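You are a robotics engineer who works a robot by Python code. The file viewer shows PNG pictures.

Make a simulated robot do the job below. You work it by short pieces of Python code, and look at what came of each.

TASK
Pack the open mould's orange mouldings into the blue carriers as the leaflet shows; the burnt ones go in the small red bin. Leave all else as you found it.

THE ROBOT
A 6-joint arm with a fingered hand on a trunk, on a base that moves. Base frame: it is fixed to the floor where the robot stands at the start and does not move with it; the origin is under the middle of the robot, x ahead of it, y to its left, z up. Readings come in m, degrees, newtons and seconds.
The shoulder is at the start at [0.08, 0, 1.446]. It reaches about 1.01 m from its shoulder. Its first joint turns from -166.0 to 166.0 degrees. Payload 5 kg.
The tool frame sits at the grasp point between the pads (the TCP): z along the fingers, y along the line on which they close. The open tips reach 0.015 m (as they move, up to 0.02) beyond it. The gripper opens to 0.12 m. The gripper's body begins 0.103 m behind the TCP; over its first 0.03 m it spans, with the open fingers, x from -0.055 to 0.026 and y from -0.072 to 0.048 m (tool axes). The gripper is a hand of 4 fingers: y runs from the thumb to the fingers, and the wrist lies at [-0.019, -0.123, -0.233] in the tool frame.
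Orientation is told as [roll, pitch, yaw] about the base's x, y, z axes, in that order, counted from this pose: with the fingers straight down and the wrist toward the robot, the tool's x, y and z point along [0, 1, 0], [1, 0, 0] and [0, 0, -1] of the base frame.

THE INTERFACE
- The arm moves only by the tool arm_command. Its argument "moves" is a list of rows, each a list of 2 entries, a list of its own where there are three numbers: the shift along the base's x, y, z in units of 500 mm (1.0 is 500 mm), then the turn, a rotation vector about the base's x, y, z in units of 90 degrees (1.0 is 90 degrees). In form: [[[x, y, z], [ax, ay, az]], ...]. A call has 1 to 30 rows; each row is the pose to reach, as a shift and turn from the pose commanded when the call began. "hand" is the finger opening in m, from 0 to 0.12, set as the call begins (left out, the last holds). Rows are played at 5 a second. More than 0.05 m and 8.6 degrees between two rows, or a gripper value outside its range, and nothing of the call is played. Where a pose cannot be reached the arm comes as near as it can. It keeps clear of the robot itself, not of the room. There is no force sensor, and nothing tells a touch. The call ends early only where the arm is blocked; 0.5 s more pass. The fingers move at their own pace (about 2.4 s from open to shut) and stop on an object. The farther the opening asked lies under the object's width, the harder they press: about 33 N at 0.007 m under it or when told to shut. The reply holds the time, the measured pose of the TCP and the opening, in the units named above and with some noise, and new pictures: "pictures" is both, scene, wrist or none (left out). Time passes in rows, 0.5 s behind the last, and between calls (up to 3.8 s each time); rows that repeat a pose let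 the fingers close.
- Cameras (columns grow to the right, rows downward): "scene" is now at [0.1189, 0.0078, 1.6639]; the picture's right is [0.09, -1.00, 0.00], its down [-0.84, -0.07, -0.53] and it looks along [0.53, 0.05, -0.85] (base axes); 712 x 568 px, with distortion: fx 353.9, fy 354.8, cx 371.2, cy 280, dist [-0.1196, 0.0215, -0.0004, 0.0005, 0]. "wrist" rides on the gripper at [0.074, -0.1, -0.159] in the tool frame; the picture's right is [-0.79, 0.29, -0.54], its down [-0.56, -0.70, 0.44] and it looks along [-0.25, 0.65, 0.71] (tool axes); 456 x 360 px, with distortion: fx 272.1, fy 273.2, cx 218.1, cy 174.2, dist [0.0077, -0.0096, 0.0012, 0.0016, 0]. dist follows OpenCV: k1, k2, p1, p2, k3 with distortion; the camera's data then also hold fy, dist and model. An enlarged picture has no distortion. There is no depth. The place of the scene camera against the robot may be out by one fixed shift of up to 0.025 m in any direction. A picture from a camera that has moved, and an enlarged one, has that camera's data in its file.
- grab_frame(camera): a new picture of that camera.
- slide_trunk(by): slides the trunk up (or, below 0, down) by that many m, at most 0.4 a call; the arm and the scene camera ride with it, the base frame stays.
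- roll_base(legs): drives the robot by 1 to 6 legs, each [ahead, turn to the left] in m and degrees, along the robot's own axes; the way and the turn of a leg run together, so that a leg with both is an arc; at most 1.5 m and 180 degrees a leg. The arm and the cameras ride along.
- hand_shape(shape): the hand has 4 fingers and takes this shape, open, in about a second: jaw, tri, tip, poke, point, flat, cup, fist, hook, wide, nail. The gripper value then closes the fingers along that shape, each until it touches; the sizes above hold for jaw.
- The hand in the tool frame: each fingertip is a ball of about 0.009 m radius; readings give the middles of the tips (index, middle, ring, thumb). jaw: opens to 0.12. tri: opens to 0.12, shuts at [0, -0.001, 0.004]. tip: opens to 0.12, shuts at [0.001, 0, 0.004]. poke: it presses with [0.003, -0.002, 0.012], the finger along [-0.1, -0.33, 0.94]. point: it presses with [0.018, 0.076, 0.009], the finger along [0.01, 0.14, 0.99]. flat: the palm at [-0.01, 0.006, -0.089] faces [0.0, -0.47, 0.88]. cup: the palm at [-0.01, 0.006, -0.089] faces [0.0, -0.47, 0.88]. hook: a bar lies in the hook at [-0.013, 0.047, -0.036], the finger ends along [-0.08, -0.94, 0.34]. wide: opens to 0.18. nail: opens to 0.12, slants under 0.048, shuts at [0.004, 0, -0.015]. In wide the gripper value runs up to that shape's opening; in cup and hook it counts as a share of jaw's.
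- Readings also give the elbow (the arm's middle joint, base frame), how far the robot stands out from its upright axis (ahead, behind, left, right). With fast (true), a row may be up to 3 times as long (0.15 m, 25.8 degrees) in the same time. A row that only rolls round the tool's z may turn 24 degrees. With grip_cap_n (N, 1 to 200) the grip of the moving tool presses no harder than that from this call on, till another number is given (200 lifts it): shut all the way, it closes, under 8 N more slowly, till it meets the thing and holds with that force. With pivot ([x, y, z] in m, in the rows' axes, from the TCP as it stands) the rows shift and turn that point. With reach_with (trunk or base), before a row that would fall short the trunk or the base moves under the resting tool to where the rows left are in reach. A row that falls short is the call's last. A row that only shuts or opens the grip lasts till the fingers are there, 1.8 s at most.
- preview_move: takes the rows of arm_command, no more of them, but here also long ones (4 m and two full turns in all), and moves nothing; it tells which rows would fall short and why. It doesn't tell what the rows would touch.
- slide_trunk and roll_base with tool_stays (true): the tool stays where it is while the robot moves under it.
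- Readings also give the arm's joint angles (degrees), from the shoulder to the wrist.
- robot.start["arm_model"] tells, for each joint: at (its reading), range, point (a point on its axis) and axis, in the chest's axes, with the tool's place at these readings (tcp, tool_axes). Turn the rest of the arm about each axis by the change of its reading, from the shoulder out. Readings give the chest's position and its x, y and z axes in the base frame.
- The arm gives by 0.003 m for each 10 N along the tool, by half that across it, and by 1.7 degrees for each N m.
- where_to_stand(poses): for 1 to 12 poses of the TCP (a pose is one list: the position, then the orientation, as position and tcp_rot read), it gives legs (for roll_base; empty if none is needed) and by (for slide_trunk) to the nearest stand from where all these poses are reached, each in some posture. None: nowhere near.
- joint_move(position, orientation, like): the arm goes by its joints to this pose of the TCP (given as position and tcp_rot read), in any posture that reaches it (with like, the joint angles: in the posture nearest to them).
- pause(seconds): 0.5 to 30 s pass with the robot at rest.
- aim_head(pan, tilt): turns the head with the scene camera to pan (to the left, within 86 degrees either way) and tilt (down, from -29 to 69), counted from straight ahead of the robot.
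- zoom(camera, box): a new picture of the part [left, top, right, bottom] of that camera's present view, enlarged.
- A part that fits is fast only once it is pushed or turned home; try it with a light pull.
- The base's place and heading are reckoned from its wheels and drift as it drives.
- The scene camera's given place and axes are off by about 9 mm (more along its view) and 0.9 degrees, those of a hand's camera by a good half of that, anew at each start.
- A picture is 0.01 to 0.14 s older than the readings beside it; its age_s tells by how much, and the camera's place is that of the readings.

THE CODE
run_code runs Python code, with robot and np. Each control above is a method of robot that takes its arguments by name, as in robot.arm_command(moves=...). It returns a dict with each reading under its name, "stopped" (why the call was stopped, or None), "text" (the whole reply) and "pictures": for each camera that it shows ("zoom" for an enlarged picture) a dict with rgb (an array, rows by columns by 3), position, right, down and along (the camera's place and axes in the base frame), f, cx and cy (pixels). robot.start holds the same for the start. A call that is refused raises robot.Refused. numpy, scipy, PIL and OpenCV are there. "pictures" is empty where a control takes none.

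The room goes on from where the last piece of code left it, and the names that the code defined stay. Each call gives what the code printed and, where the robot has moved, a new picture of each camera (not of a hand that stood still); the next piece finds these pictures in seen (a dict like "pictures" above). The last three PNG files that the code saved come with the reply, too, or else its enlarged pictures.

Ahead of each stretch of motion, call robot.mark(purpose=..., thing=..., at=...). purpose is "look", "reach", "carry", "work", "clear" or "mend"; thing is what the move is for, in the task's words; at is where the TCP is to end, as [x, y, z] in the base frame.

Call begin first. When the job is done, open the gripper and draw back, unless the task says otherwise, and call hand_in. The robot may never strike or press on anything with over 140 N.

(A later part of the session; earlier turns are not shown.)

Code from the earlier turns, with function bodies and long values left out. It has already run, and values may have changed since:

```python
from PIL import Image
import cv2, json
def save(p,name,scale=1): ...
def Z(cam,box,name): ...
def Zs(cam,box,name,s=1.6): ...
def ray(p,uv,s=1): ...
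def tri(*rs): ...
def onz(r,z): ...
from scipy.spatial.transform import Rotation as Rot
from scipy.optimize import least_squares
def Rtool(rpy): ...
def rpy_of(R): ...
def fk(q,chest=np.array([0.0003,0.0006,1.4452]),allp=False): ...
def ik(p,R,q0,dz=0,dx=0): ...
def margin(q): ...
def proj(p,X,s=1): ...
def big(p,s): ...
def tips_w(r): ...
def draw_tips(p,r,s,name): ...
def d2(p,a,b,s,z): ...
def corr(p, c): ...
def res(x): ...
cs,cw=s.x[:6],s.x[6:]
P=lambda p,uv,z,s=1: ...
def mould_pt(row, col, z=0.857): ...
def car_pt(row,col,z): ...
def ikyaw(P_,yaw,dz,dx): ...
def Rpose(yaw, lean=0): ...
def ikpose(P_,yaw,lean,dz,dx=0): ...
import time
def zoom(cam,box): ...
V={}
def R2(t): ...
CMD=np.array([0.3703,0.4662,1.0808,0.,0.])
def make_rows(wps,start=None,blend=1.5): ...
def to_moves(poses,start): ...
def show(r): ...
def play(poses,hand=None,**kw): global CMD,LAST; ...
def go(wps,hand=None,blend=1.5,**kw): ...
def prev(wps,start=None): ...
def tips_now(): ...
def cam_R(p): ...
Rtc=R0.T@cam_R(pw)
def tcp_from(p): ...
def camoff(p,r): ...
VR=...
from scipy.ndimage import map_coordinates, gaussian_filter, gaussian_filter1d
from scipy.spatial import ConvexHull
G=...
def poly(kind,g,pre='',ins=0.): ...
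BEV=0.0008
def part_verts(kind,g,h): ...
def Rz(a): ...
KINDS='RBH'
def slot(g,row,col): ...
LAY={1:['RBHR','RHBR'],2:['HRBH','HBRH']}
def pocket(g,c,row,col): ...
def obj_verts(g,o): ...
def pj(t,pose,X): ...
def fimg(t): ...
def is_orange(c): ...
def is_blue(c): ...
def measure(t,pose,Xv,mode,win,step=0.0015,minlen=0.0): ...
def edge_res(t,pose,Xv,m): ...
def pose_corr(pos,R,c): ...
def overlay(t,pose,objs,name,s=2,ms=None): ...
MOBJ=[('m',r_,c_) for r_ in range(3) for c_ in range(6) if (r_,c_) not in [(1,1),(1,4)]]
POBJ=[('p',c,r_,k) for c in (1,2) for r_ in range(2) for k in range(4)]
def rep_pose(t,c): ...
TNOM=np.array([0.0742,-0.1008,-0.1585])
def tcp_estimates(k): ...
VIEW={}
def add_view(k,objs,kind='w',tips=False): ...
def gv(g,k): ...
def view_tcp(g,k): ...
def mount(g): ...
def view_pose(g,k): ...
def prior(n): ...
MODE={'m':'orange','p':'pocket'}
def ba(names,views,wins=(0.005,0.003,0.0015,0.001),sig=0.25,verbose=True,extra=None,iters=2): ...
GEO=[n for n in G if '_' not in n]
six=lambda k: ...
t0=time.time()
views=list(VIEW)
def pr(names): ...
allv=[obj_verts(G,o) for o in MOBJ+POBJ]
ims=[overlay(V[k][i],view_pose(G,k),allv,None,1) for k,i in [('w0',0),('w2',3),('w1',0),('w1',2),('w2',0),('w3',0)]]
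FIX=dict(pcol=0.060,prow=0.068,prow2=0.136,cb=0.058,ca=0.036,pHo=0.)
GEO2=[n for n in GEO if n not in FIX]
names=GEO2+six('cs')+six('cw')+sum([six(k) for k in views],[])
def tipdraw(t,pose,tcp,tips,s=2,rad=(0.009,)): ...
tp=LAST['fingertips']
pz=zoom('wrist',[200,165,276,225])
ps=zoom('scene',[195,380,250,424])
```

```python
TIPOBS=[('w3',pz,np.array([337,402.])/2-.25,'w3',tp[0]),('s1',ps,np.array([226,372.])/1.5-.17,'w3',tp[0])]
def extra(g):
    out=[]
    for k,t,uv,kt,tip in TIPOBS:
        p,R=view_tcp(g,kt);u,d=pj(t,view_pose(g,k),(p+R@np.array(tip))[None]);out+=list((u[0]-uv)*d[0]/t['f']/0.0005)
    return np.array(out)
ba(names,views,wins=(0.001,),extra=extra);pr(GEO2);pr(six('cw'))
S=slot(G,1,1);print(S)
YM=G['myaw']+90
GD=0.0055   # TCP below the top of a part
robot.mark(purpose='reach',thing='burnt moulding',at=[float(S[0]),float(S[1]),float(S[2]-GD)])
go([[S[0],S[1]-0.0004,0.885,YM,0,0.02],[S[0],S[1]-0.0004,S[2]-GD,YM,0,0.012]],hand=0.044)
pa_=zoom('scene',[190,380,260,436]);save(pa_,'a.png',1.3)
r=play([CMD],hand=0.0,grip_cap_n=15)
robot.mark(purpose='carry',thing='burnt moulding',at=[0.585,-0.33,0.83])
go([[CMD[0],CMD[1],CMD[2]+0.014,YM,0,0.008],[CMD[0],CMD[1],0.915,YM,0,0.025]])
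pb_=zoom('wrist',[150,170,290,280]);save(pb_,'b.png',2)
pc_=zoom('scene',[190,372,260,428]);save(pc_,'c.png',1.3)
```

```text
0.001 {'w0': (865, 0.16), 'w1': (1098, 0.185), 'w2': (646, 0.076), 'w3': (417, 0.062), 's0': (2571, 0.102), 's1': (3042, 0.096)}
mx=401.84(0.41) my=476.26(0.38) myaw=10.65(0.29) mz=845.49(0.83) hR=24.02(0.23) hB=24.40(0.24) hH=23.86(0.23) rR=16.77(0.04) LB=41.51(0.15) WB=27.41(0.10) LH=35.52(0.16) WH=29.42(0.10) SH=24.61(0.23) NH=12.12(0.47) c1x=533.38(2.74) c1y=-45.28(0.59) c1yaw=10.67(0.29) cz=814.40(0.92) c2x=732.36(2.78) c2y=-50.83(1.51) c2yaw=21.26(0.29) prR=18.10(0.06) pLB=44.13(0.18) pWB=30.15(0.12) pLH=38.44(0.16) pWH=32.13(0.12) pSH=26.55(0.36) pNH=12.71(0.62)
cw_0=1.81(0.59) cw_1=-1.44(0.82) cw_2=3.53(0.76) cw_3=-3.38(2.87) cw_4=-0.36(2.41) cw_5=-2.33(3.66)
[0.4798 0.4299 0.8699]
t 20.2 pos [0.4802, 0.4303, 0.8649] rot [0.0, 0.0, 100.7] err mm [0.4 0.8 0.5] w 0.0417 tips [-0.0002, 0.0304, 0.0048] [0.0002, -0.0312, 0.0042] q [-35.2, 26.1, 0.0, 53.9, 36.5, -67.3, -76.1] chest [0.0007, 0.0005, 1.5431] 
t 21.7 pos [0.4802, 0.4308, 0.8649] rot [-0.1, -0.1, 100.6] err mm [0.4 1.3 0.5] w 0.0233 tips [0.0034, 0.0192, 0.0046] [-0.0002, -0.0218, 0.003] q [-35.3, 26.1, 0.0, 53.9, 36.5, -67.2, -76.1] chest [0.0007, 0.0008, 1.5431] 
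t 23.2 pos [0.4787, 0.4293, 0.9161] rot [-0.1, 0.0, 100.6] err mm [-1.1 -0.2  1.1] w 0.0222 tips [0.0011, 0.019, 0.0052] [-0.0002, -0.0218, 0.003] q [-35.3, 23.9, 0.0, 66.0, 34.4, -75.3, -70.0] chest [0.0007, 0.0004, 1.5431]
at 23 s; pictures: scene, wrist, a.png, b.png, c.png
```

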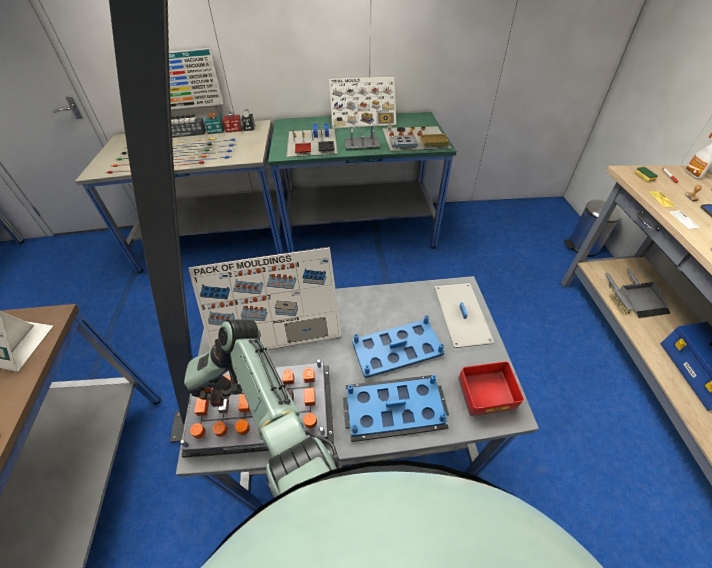

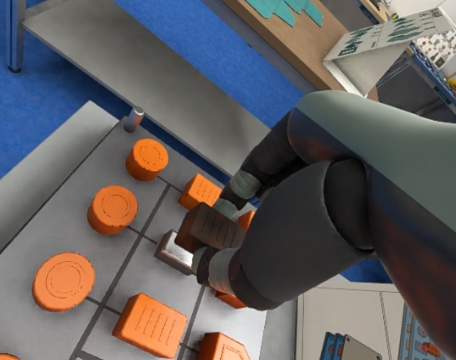

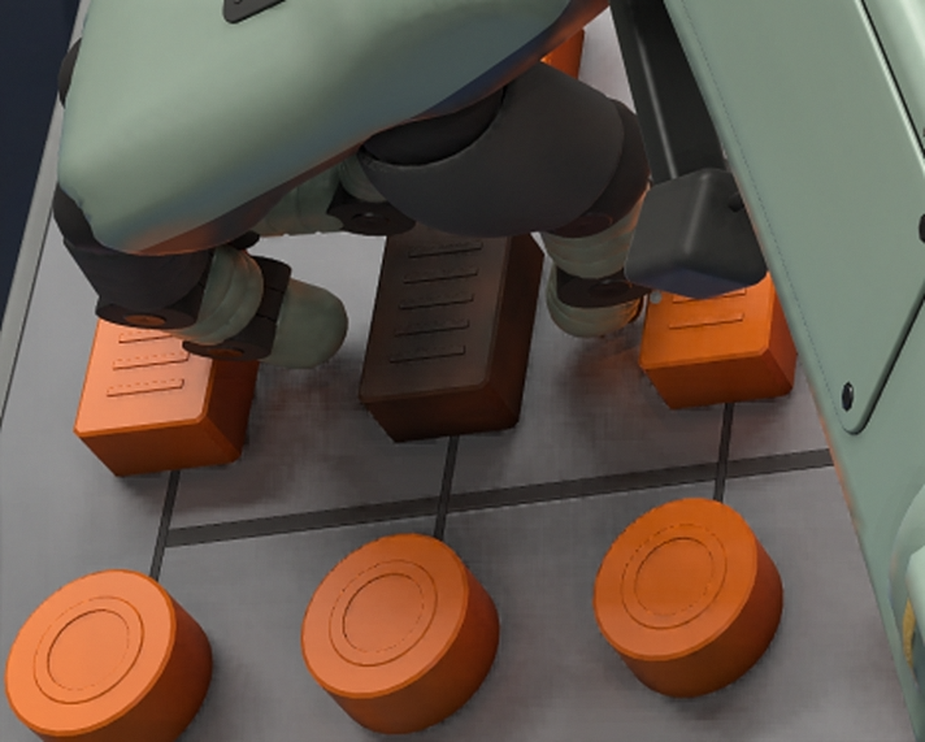

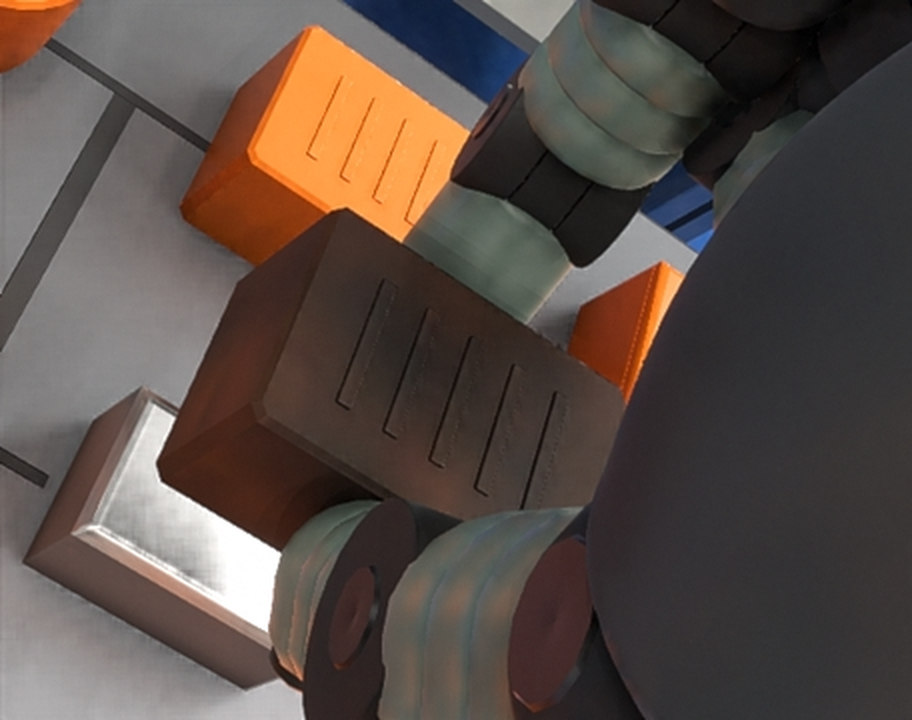

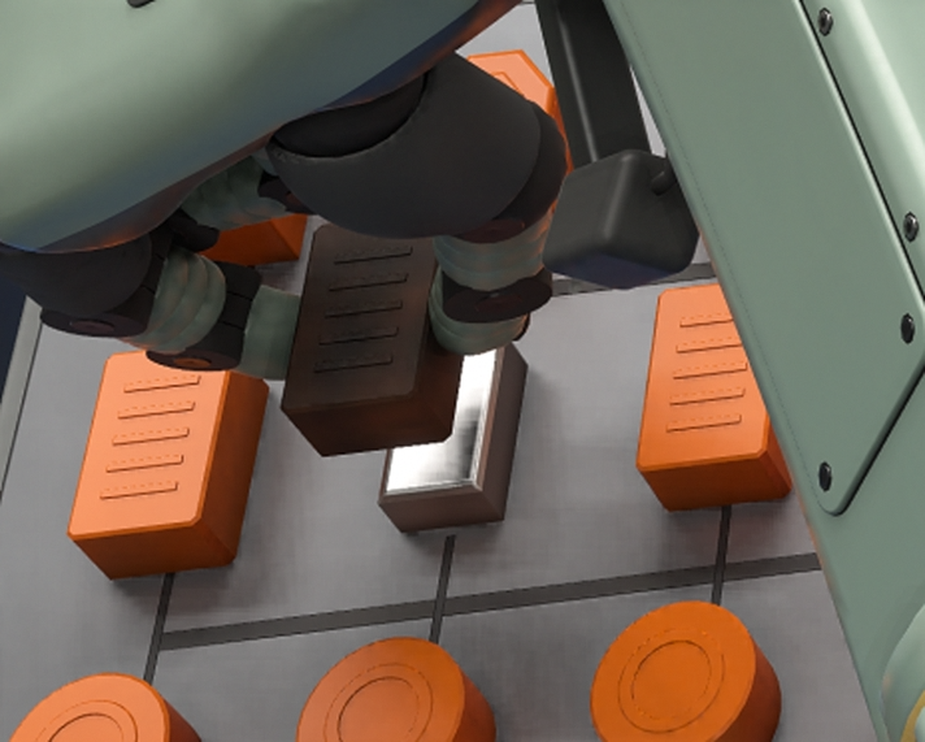

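```python
V['w4']=[zoom('wrist',b) for b in [[20,135,200,277],[20,230,185,360]]]+[pb_];VR['w4']=(LAST,CMD.copy());add_view('w4',MOBJ)
ba(six('w4'),['w4'],wins=(0.002,0.001));pr(six('w4'))
def held_verts(kind,x):
    # x: top-face centre in the tool frame (3), tilt/turn rotvec (3); part's +u along tool -x, up along tool -z
    Rp=Rot.from_rotvec(x[3:6]).as_matrix()@np.array([[-1,0,0],[0,1,0],[0,0,-1.]])
    return x[:3]+part_verts(kind,G,0.0242)@Rp.T
x=np.array([0,-0.001,-0.0055,0,0,0.])
tcp=view_tcp(G,'w4');obs=[(pb_,view_pose(G,'w4')),(pc_,view_pose(G,'s1'))]
for win in (0.002,0.001,0.001):
    W=lambda x: tcp[0]+held_verts('B',x)@tcp[1].T
    ms=[measure(t,ps_,W(x),'dark',win,step=0.001) for t,ps_ in obs]
    f=lambda x: np.concatenate([edge_res(t,ps_,W(x),m) for (t,ps_),m in zip(obs,ms)])
    x=least_squares(f,x,loss='cauchy',f_scale=0.15,x_scale=[1e-3]*3+[.03]*3).x
print(x[:3]*1000,np.degrees(x[3:]))
Image.fromarray(np.hstack([overlay(pb_,obs[0][1],[W(x)],None,1.5,[ms[0]]),overlay(pc_,obs[1][1],[W(x)],None,1,[ms[1]])[:540]])).save('a.png')
# pocket depth: floor outline drawn at trial depths
def floorv(o,d): return obj_verts(G,o)-[0,0,d]
t=zoom('scene',[380,378,430,418])
Image.fromarray(np.hstack([overlay(t,view_pose(G,'s1'),[floorv(o,d) for o in POBJ],None,1) for d in (0.006,0.008)])).save('b.png')
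```

```text
0.002 {'w4': (353, 0.108)}
0.001 {'w4': (363, 0.083)}
w4_0=-0.43(0.11) w4_1=-0.02(0.13) w4_2=-0.07(0.27) w4_3=-0.15(1.13) w4_4=-0.25(1.15) w4_5=-0.21(0.86)
[ 1.3555 -1.1872 -5.0915] [ 1.1382  0.0349 -0.246 ]
at 23 s; pictures: a.png, b.png
```

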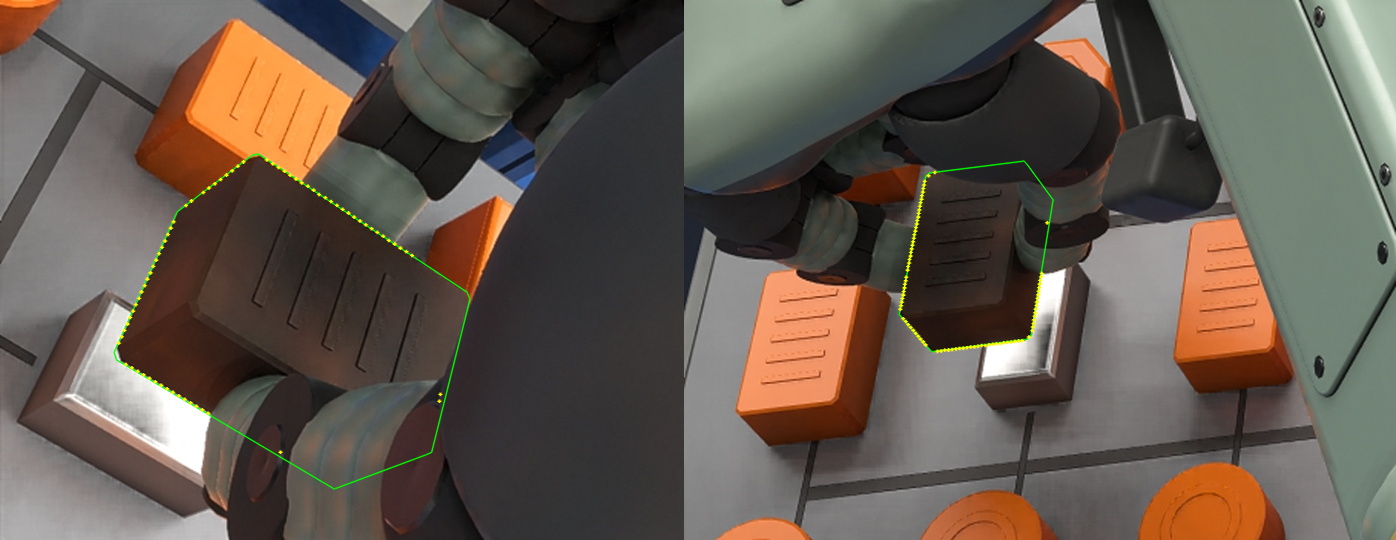

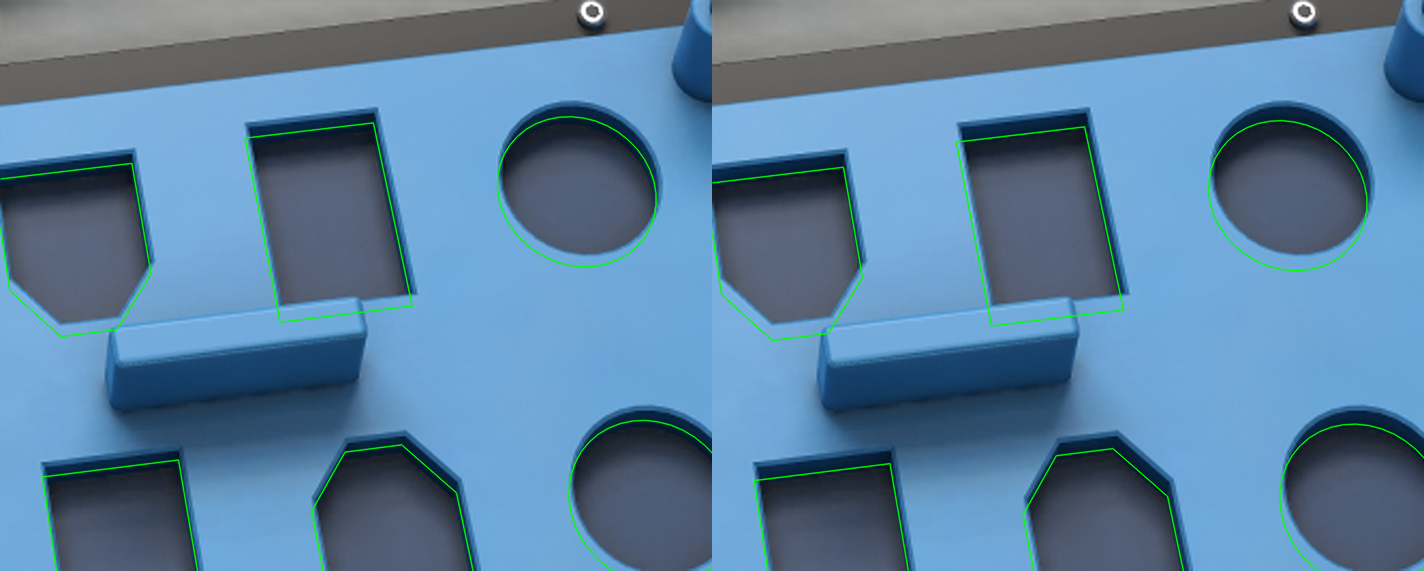

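```python
tb=zoom('scene',[450,350,535,420]);save(tb,'a.png',1.5)
tc=zoom('scene',[345,325,405,380]);save(tc,'b.png',1.7)
td=zoom('scene',[390,305,450,365]);save(td,'c.png',1.7)
```

```text
at 23 s; pictures: a.png, b.png, c.png
```

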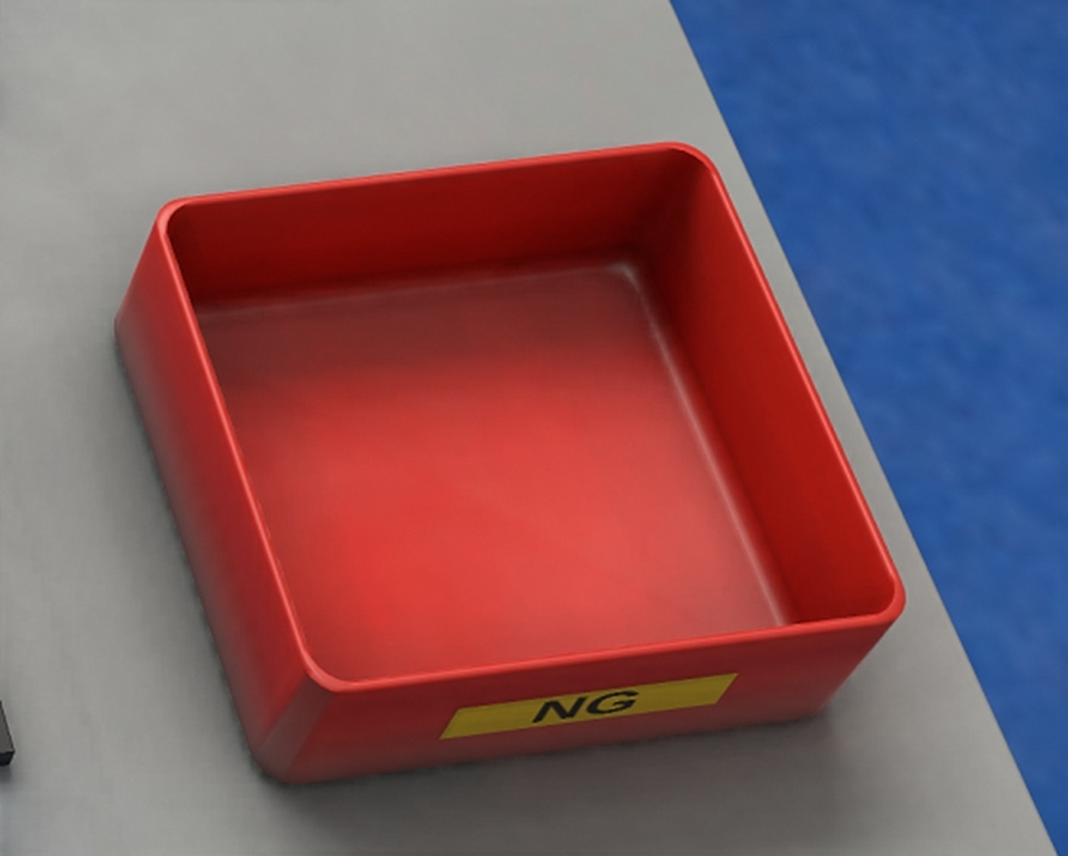

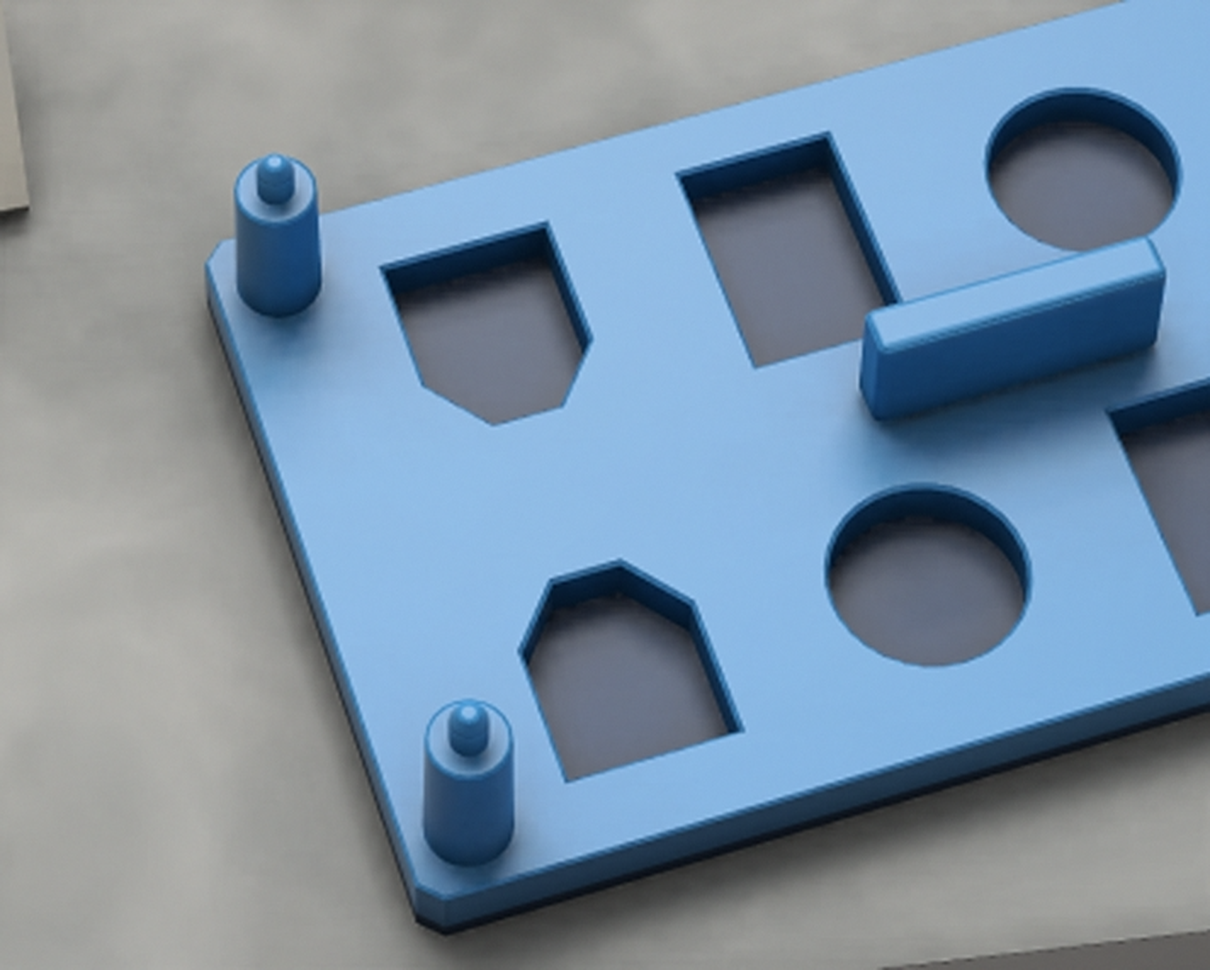

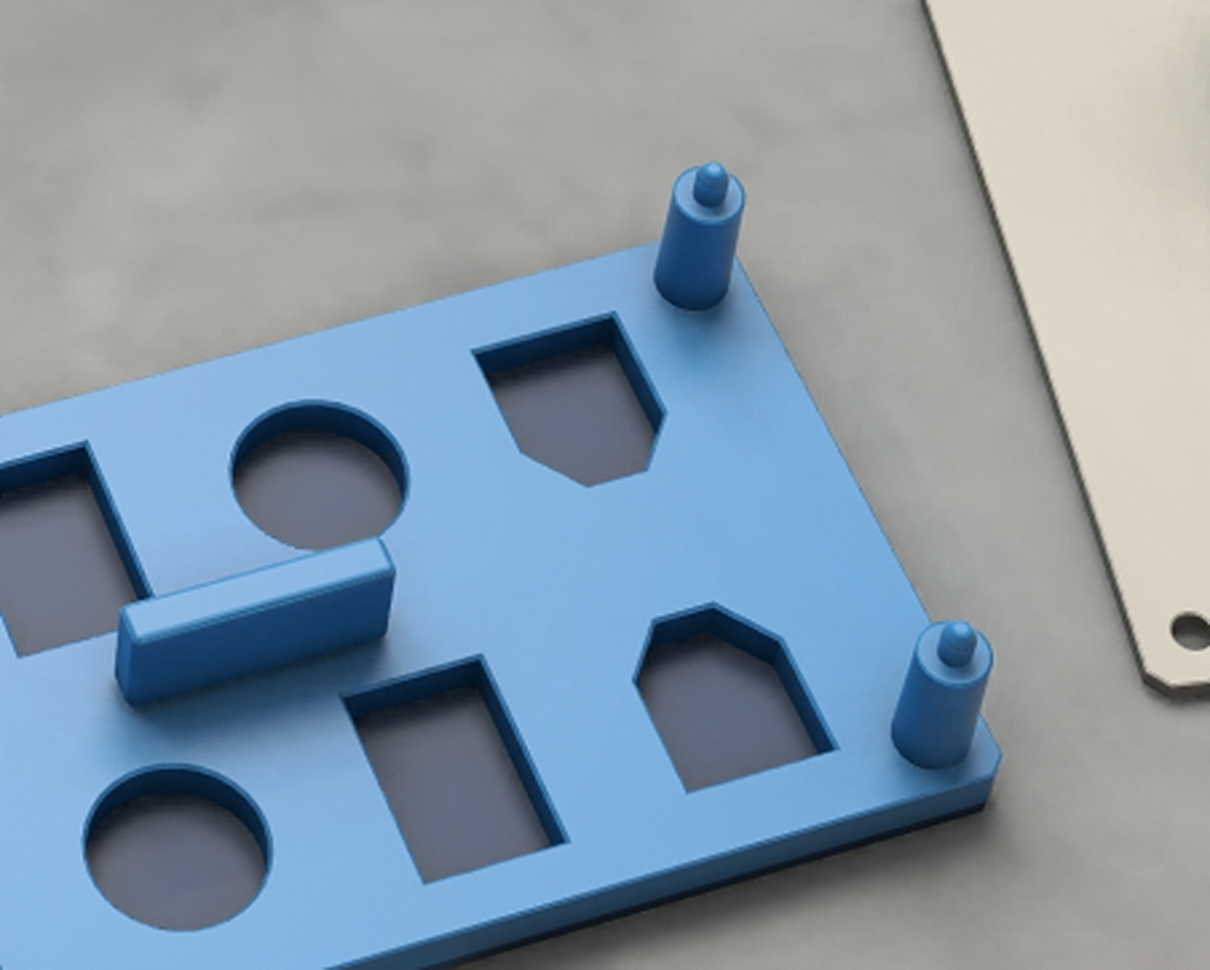

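```python
def rayp(t,pose,uv,s=1):
    u=(uv[0]+.5)/s-.5;v=(uv[1]+.5)/s-.5
    d=pose[1]@np.array([(u-t['cx'])/t['f'],(v-t['cy'])/t['f'],1]);return pose[0],d/np.linalg.norm(d)
SP=view_pose(G,'s1')
def loc(X,c=2): return ((X-[G['c%dx'%c],G['c%dy'%c],G['cz']])@Rz(G['c%dyaw'%c])*1000).round(1)
def vert(r,X):  # point on ray r above/below X
    o,d=r;t=(X[:2]-o[:2])@d[:2]/(d[:2]@d[:2]);return o+t*d
cz=G['cz']
for t,uv in [(tc,(206,263)),(tc,(220,242)),(tc,(418,885)),(tc,(443,896)),(td,(990,778)),(td,(1002,755))]: print('corner',loc(onz(rayp(t,SP,uv,1.7),cz)))
X=onz(rayp(tc,SP,(443,896),1.7),cz);print('thick',loc(vert(rayp(tc,SP,(444,922),1.7),X)),loc(vert(rayp(tc,SP,(445,935),1.7),X)))
# shoulder centres of the four posts: find the height that makes them symmetric
for h in (0.026,0.028,0.030,0.032):
    print(h,[loc(onz(rayp(t,SP,uv,1.7),cz+h)).tolist() for t,uv in [(tc,(275,190)),(tc,(469,740)),(td,(709,195)),(td,(955,654))]])
for h in (0.034,0.036,0.038):
    print('pin',h,[loc(onz(rayp(t,SP,uv,1.7),cz+h)).tolist() for t,uv in [(tc,(275,163)),(tc,(468,713)),(td,(713,170)),(td,(960,629))]])
print('post dia',np.linalg.norm(onz(rayp(tc,SP,(424,742),1.7),cz+.03)-onz(rayp(tc,SP,(514,738),1.7),cz+.03)),'pin',np.linalg.norm(onz(rayp(tc,SP,(449,735),1.7),cz+.03)-onz(rayp(tc,SP,(489,735),1.7),cz+.03)))
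for h in (0.020,0.022,0.024): print('handle',h,[loc(onz(rayp(tc,SP,uv,1.7),cz+h)).tolist() for uv in [(868,312),(880,352),(1152,236),(1167,272)]])
print('handle foot',loc(onz(rayp(tc,SP,(877,420),1.7),cz)),loc(onz(rayp(tc,SP,(1158,343),1.7),cz)))
zt_=cz-0.013
Xb=onz(rayp(tb,SP,(113,325),1.5),zt_+0.004);print(Xb,vert(rayp(tb,SP,(158,215),1.5),Xb))
for uv in [(160,205),(705,140),(915,610),(315,695)]: print(onz(rayp(tb,SP,uv,1.5),0.86))
```

```text
corner [ 66.1 133.6   0. ]
corner [ 69.7 129.8   0. ]
corner [-65.8 133.4   0. ]
corner [-69.  129.9   0. ]
corner [ -70.2 -129.2    0. ]
corner [ -66.2 -133.7    0. ]
thick [-69.1 129.8  -9.4] [-69.1 129.6 -14.1]
0.026 [[60.8, 121.3, 26.0], [-55.8, 121.2, 26.0], [60.6, -123.8, 26.0], [-56.0, -123.9, 26.0]]
0.028 [[59.5, 121.6, 28.0], [-56.8, 121.5, 28.0], [59.3, -123.0, 28.0], [-57.0, -123.0, 28.0]]
0.03 [[58.2, 122.0, 30.0], [-57.9, 121.8, 30.0], [58.0, -122.1, 30.0], [-58.1, -122.2, 30.0]]
0.032 [[56.9, 122.3, 32.0], [-58.9, 122.2, 32.0], [56.8, -121.3, 32.0], [-59.1, -121.3, 32.0]]
pin 0.034 [[61.1, 121.0, 34.0], [-55.1, 121.2, 34.0], [61.1, -123.9, 34.0], [-55.3, -123.9, 34.0]]
pin 0.036 [[59.8, 121.3, 36.0], [-56.2, 121.5, 36.0], [59.8, -123.0, 36.0], [-56.4, -123.0, 36.0]]
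pin 0.038 [[58.5, 121.7, 38.0], [-57.2, 121.8, 38.0], [58.5, -122.1, 38.0], [-57.4, -122.1, 38.0]]
post dia 0.015238976669910788 pin 0.006769256651836741
handle 0.02 [[7.2, 25.6, 20.0], [-1.4, 26.5, 20.0], [6.7, -29.4, 20.0], [-1.3, -29.1, 20.0]]
handle 0.022 [[6.0, 26.2, 22.0], [-2.5, 27.0, 22.0], [5.6, -28.7, 22.0], [-2.4, -28.4, 22.0]]
handle 0.024 [[4.8, 26.7, 24.0], [-3.7, 27.5, 24.0], [4.4, -28.1, 24.0], [-3.6, -27.8, 24.0]]
handle foot [-3.1 26.6  0. ] [ -3.4 -28.3  -0. ]
[ 0.6342 -0.2357  0.8054] [ 0.6342 -0.2356  0.8644]
[ 0.6396 -0.2377  0.86  ]
[ 0.6673 -0.3816  0.86  ]
[ 0.5431 -0.4049  0.86  ]
[ 0.5136 -0.2586  0.86  ]
at 23 s; pictures: none, as the robot has not moved
```

```python
BIN1=[0.594,-0.345];ZB=0.803+0.0242-0.005+0.003
prev([[0.55,-0.07,0.935,40,0],[BIN1[0],BIN1[1],0.90,0,0],[BIN1[0],BIN1[1],ZB,0,0]])
robot.mark(purpose='carry',thing='burnt moulding',at=[BIN1[0],BIN1[1],ZB])
r=go([[0.55,-0.07,0.935,40,0]])
```

```text
22 every row is in reach
fingertips at the last pose, as now bent (base frame): [[0.613, -0.344, 0.82], [0.591, -0.356, 0.894], [0.589, -0.378, 0.903], [0.572, -0.345, 0.822]]
t 26.4 pos [0.5492, -0.0708, 0.934] rot [0.2, -0.2, 40.2] err mm [-0.8 -0.8 -1. ] w 0.0222 tips [0.0011, 0.019, 0.0052] [-0.0002, -0.0218, 0.003] q [23.1, 5.8, 0.0, 94.9, 32.9, -83.2, -62.0] chest [0.0007, 0.0004, 1.5431]
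at 26 s; pictures: scene, wrist
```

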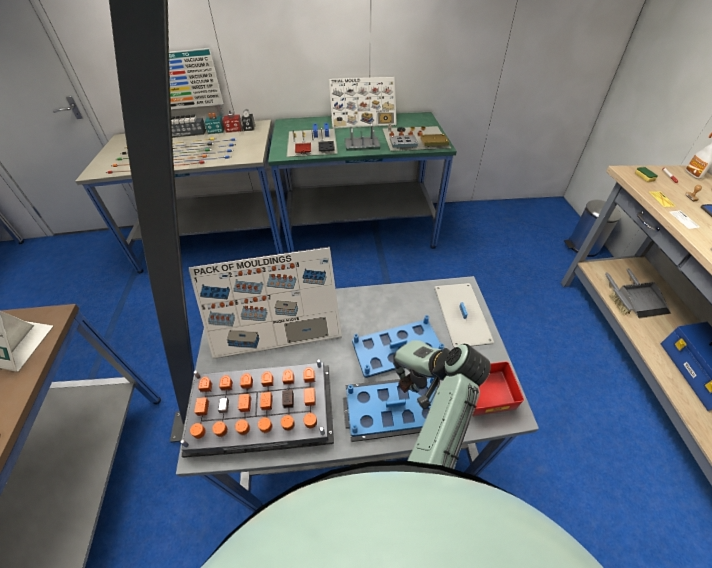

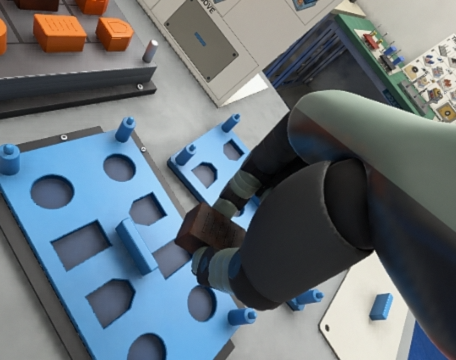

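```python
def snapw(k,boxes,objs):
    V[k]=[zoom('wrist',b) for b in boxes];VR[k]=(LAST,CMD.copy());add_view(k,objs)
def cmp_tcp(k):
    p,R=view_tcp(G,k)
    print(k,{n:(((e[0]-p)*1000).round(1).tolist(),Rot.from_matrix(e[1]@R.T).as_rotvec(degrees=True).round(2).tolist()) for n,e in tcp_estimates(k).items()})
snapw('w5',[[10,130,190,272],[40,225,220,360],[0,0,170,110],[150,105,270,200]],MOBJ+POBJ)
views=list(VIEW);names=GEO2+six('cs')+six('cw')+sum([six(k) for k in views],[])
ba(names,views,wins=(0.004,0.002,0.001),extra=extra);pr(GEO2);pr(six('cw'))
for k in views:
    if k[0]=='w':cmp_tcp(k)
t=V['w5'][0]
Image.fromarray(np.hstack([overlay(t,view_pose(G,'w5'),[floorv(o,d) for o in POBJ],None,1.6) for d in (0.0,0.009)])).save('a.png')
go([[BIN1[0],BIN1[1],0.915,0,0],[BIN1[0],BIN1[1],0.85,0,0,0.03],[BIN1[0],BIN1[1],ZB,0,0,0.012]])
save(zoom('wrist',[130,150,300,285]),'b.png',1.5)
```

```text
0.004 {'w0': (884, 0.235), 'w1': (1094, 0.221), 'w2': (639, 0.08), 'w3': (394, 0.077), 's0': (2561, 0.117), 's1': (3033, 0.108), 'w4': (334, 0.101), 'w5': (969, 0.219)}
0.002 {'w0': (865, 0.245), 'w1': (1100, 0.221), 'w2': (642, 0.079), 'w3': (412, 0.065), 's0': (2563, 0.111), 's1': (3036, 0.107), 'w4': (353, 0.09), 'w5': (994, 0.162)}
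0.001 {'w0': (866, 0.182), 'w1': (1100, 0.206), 'w2': (645, 0.08), 'w3': (419, 0.057), 's0': (2572, 0.106), 's1': (3044, 0.1), 'w4': (364, 0.075), 'w5': (988, 0.149)}
mx=401.80(0.33) my=476.17(0.29) myaw=10.63(0.07) mz=845.34(0.74) hR=23.94(0.21) hB=24.27(0.20) hH=23.77(0.18) rR=16.80(0.04) LB=41.55(0.13) WB=27.44(0.09) LH=35.57(0.14) WH=29.42(0.10) SH=24.66(0.22) NH=12.00(0.41) c1x=533.41(0.62) c1y=-45.51(0.32) c1yaw=10.65(0.08) cz=813.81(0.78) c2x=732.46(0.66) c2y=-51.13(0.44) c2yaw=21.23(0.07) prR=18.12(0.05) pLB=44.29(0.17) pWB=30.12(0.10) pLH=38.52(0.14) pWH=32.11(0.11) pSH=26.68(0.34) pNH=12.73(0.57)
cw_0=2.04(0.40) cw_1=-1.30(0.43) cw_2=3.40(0.65) cw_3=-2.99(1.04) cw_4=-1.07(1.00) cw_5=-1.65(1.07)
w0 {'cmd': ([0.1, -0.1, 0.2], [-0.04, -0.0, -0.02]), 'read': ([0.1, 0.2, 0.3], [-0.04, -0.0, -0.02]), 'fk': ([0.2, 0.8, -0.1], [-0.01, -0.02, 0.01]), 'cam': ([-0.9, -0.1, -0.5], [-0.04, -0.0, -0.02])}
w1 {'cmd': ([0.0, -0.6, 0.3], [0.02, 0.02, 0.01]), 'read': ([0.1, -0.9, 0.3], [0.02, 0.02, 0.01]), 'fk': ([0.3, 0.5, -0.1], [0.02, 0.07, 0.04]), 'cam': ([-0.1, 0.8, -0.4], [0.15, -0.11, 0.04])}
w2 {'cmd': ([0.2, -0.4, -0.2], [-0.07, -0.08, -0.23]), 'read': ([0.1, 0.6, 1.3], [-0.01, -0.01, -0.03]), 'fk': ([0.7, 0.6, -0.1], [0.01, -0.01, 0.07]), 'cam': ([0.1, 1.1, 1.5], [0.16, 0.03, 0.06])}
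w3 {'cmd': ([-0.7, -0.4, -0.6], [-0.1, 0.07, 0.08]), 'read': ([-0.2, -0.4, 0.0], [0.02, -0.01, -0.02]), 'fk': ([1.1, -0.1, -0.1], [-0.02, -0.08, 0.01]), 'cam': ([-0.7, 0.0, -0.4], [0.07, 0.04, 0.02])}
w4 {'cmd': ([0.1, -0.2, -0.1], [-0.06, 0.06, 0.01]), 'read': ([-1.0, -0.4, 1.0], [-0.04, -0.04, -0.03]), 'fk': ([0.5, 0.1, -0.7], [-0.02, -0.06, 0.02]), 'cam': ([-0.9, 0.5, 0.2], [0.1, 0.1, -0.02])}
w5 {'cmd': ([0.5, -0.2, -0.3], [-0.22, 0.05, -0.11]), 'read': ([-0.3, -1.0, -1.3], [0.06, 0.03, 0.09]), 'fk': ([-0.0, -0.4, -0.8], [-0.06, -0.01, -0.02]), 'cam': ([0.3, -0.4, 0.4], [0.05, -0.13, 0.08])}
t 29.4 pos [0.5938, -0.3453, 0.8265] rot [0.0, -0.2, 0.1] err mm [-0.2 -0.3  1.3] w 0.0222 tips [0.0013, 0.0181, 0.0054] [-0.0002, -0.0218, 0.003] q [42.9, 27.7, 0.0, 44.1, 33.5, -48.0, -60.5] chest [0.0006, 0.0002, 1.5431]
at 29 s; pictures: scene, wrist, a.png, b.png
```

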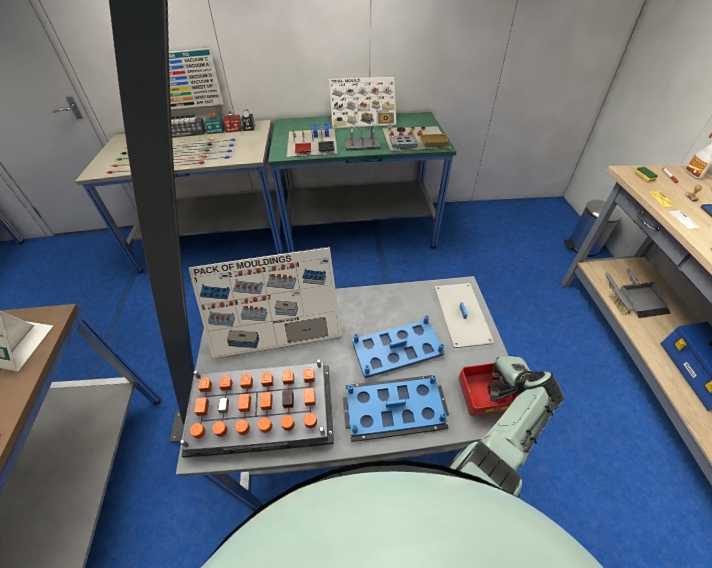

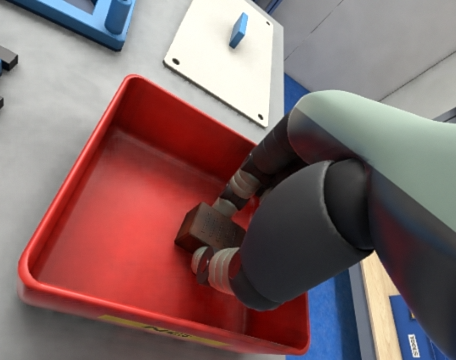

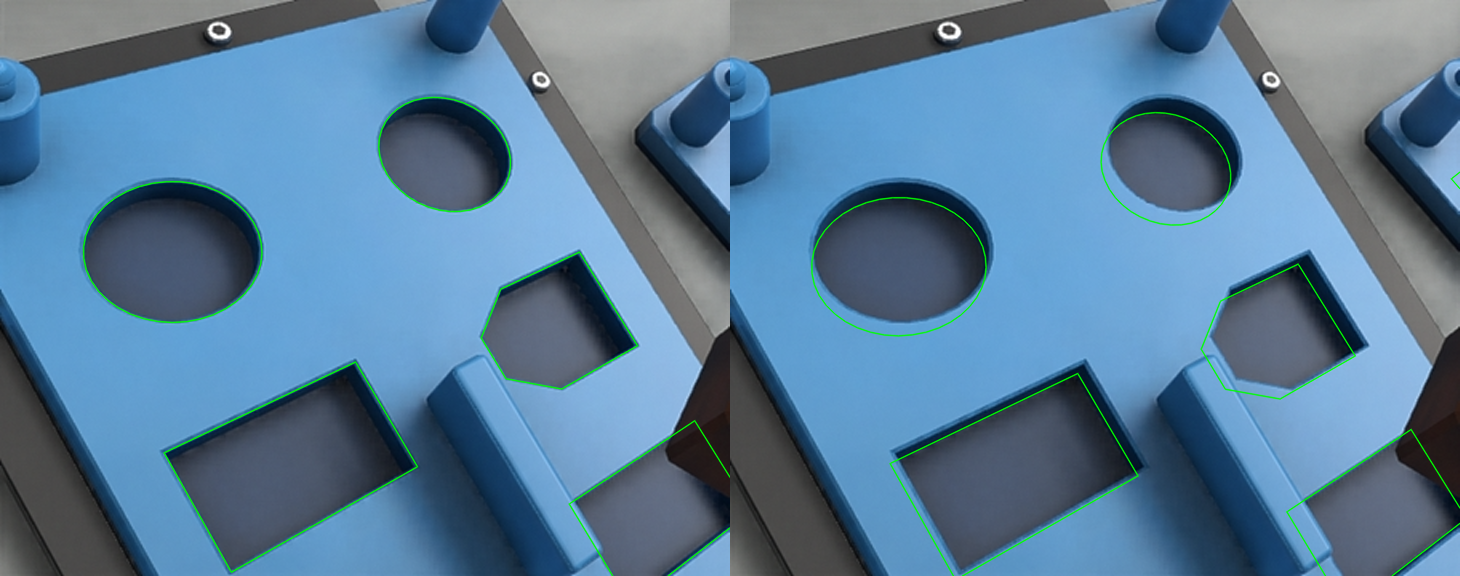

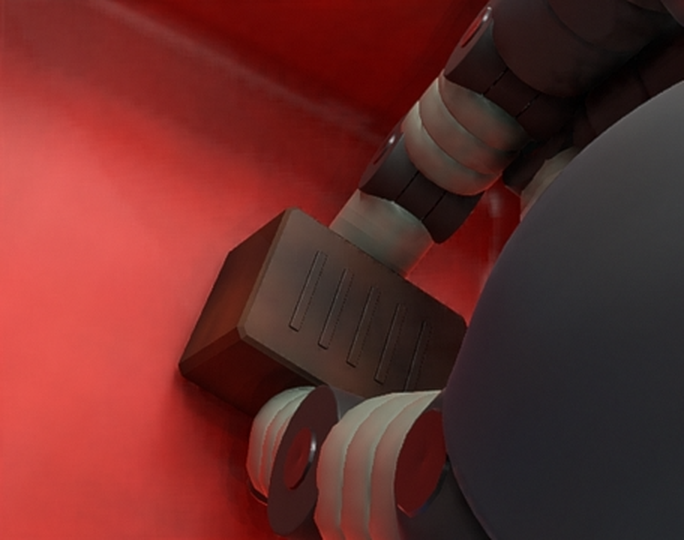

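```python
snapw('w6',[[0,0,150,118],[150,0,310,126]],POBJ)
robot.mark(purpose='clear',thing='burnt moulding',at=[BIN1[0],BIN1[1],0.91])
r=play([CMD],hand=0.039)
S=slot(G,1,4);GD=0.002
tg=S+Rpose(YM)@np.array([0,0.0007,0]);tg[2]-=GD;print(tg)
robot.mark(purpose='reach',thing='burnt moulding',at=list(map(float,tg)))
go([[BIN1[0],BIN1[1],0.91,0,0,0.035],[tg[0],tg[1],0.91,YM,0],[tg[0],tg[1],0.885,YM,0,0.025],[*tg,YM,0,0.012]])
snapw('w7',[[20,120,200,262],[20,220,195,360],[140,170,290,288]],MOBJ)
ba(six('w7'),['w7'],wins=(0.002,0.001));cmp_tcp('w7')
save(zoom('scene',[255,375,325,431]),'a.png',1.3);save(V['w7'][2],'b.png',2)
```

```text
t 31.1 pos [0.5935, -0.3452, 0.8264] rot [0.0, -0.2, 0.1] err mm [-0.5 -0.2  1.2] w 0.0426 tips [-0.0004, 0.0291, 0.0044] [0.0, -0.0294, 0.0027] q [42.9, 27.6, 0.0, 44.2, 33.5, -48.0, -60.5] chest [0.0005, 0.0002, 1.5431] 
[0.5128 0.2535 0.8676]
t 35.8 pos [0.5118, 0.2541, 0.8669] rot [0.1, 0.1, 100.6] err mm [-1.   0.6 -0.7] w 0.0426 tips [-0.0004, 0.0291, 0.0044] [0.0, -0.0294, 0.0027] q [-16.1, 17.4, 0.0, 68.0, 37.0, -83.2, -88.2] chest [0.0006, 0.0005, 1.5431] 
0.002 {'w7': (262, 0.068)}
0.001 {'w7': (264, 0.052)}
w7 {'cmd': ([0.3, -0.8, 0.3], [0.09, -0.11, 0.03]), 'read': ([-0.7, -0.2, -0.4], [-0.02, -0.03, -0.02]), 'fk': ([0.5, -0.3, 0.0], [-0.07, 0.09, -0.05]), 'cam': ([-1.0, 0.5, -0.5], [-0.0, 0.06, 0.04])}
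at 36 s; pictures: scene, wrist, a.png, b.png
```

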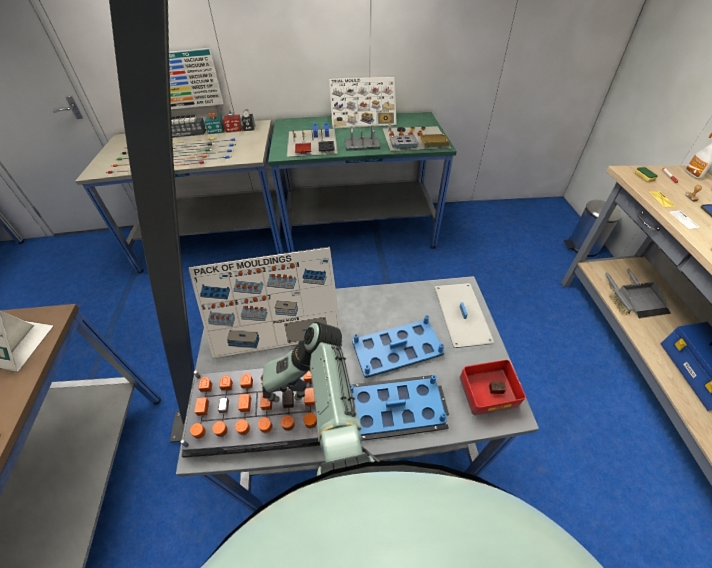

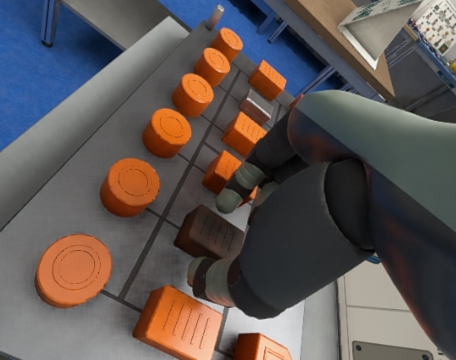

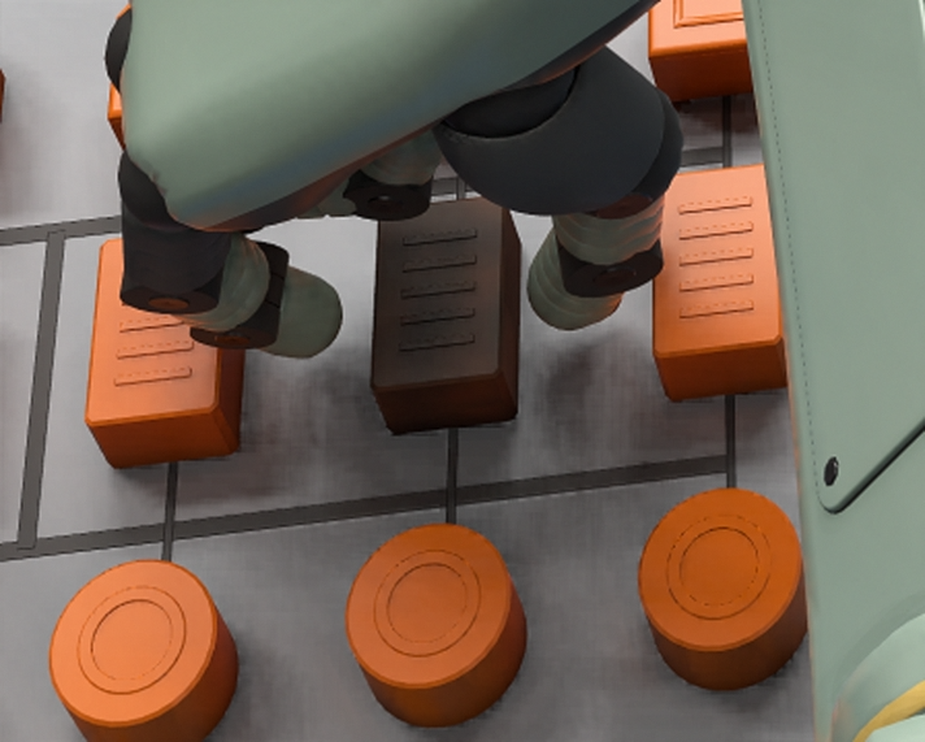

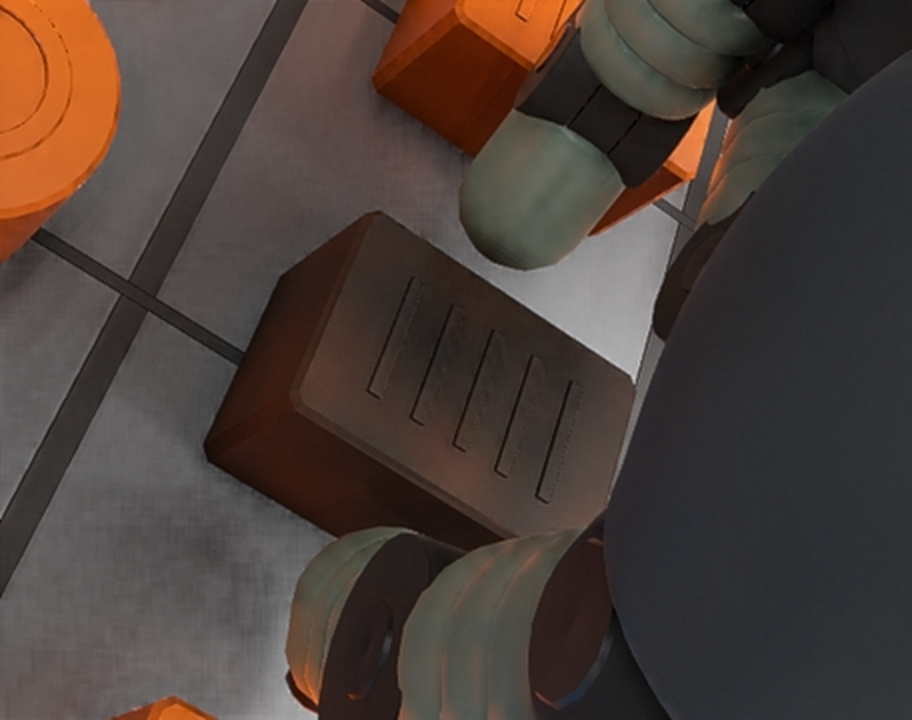

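```python
tb2=zoom('scene',[450,350,535,420])
Image.fromarray(np.hstack([tb['rgb'],tb2['rgb']]).astype('uint8')).save('a.png')
Image.fromarray((np.asarray(tb['rgb'])*.5+np.asarray(tb2['rgb'])*.5).astype('uint8')).save('b.png')
```

```text
at 36 s; pictures: a.png, b.png
```

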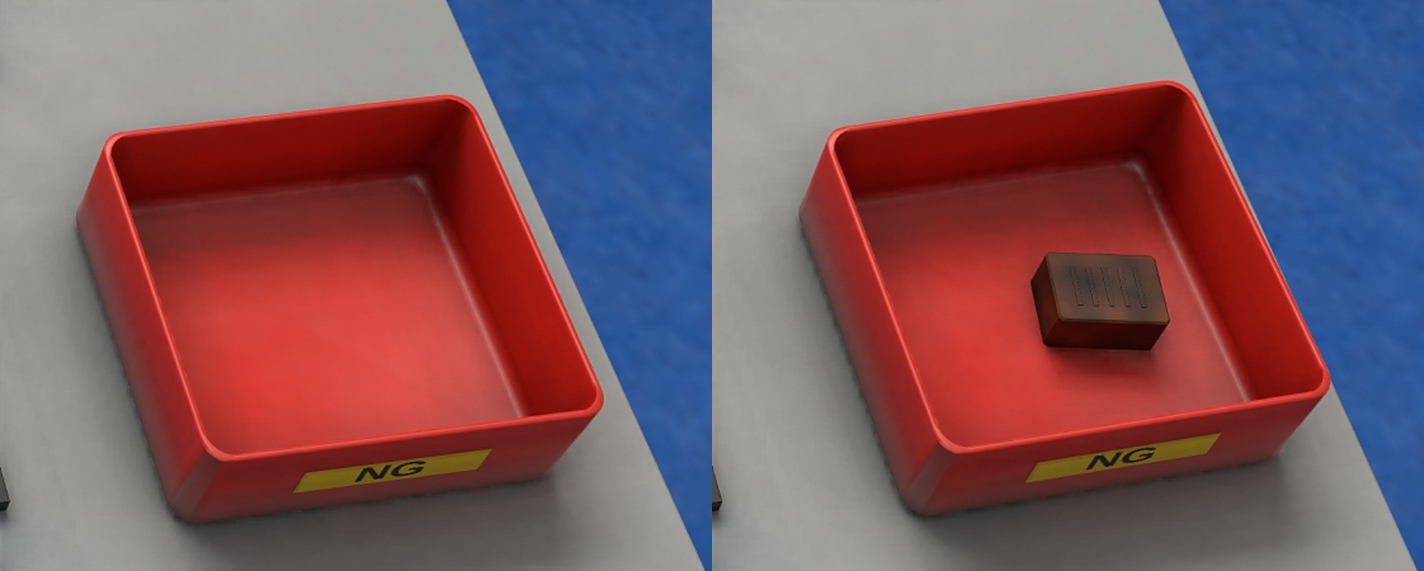

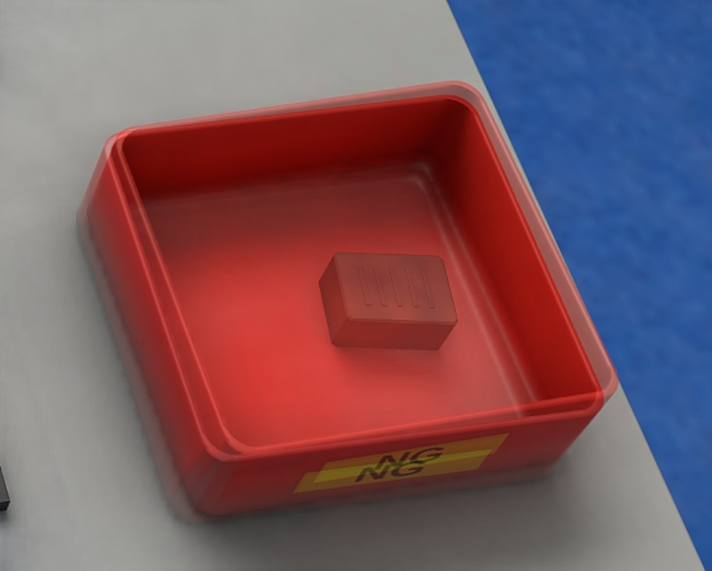

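```python
ts_=zoom('scene',[262,378,312,418]);tw_=zoom('wrist',[215,150,305,221])
save(ts_,'a.png',1.5);save(tw_,'b.png',2)
print(LAST['fingertips'])
```

```text
[[-0.0004, 0.0291, 0.0044], [-0.0108, -0.0049, -0.0562], [-0.0335, -0.0091, -0.0658], [0.0, -0.0294, 0.0027]]
at 36 s; pictures: a.png, b.png
```

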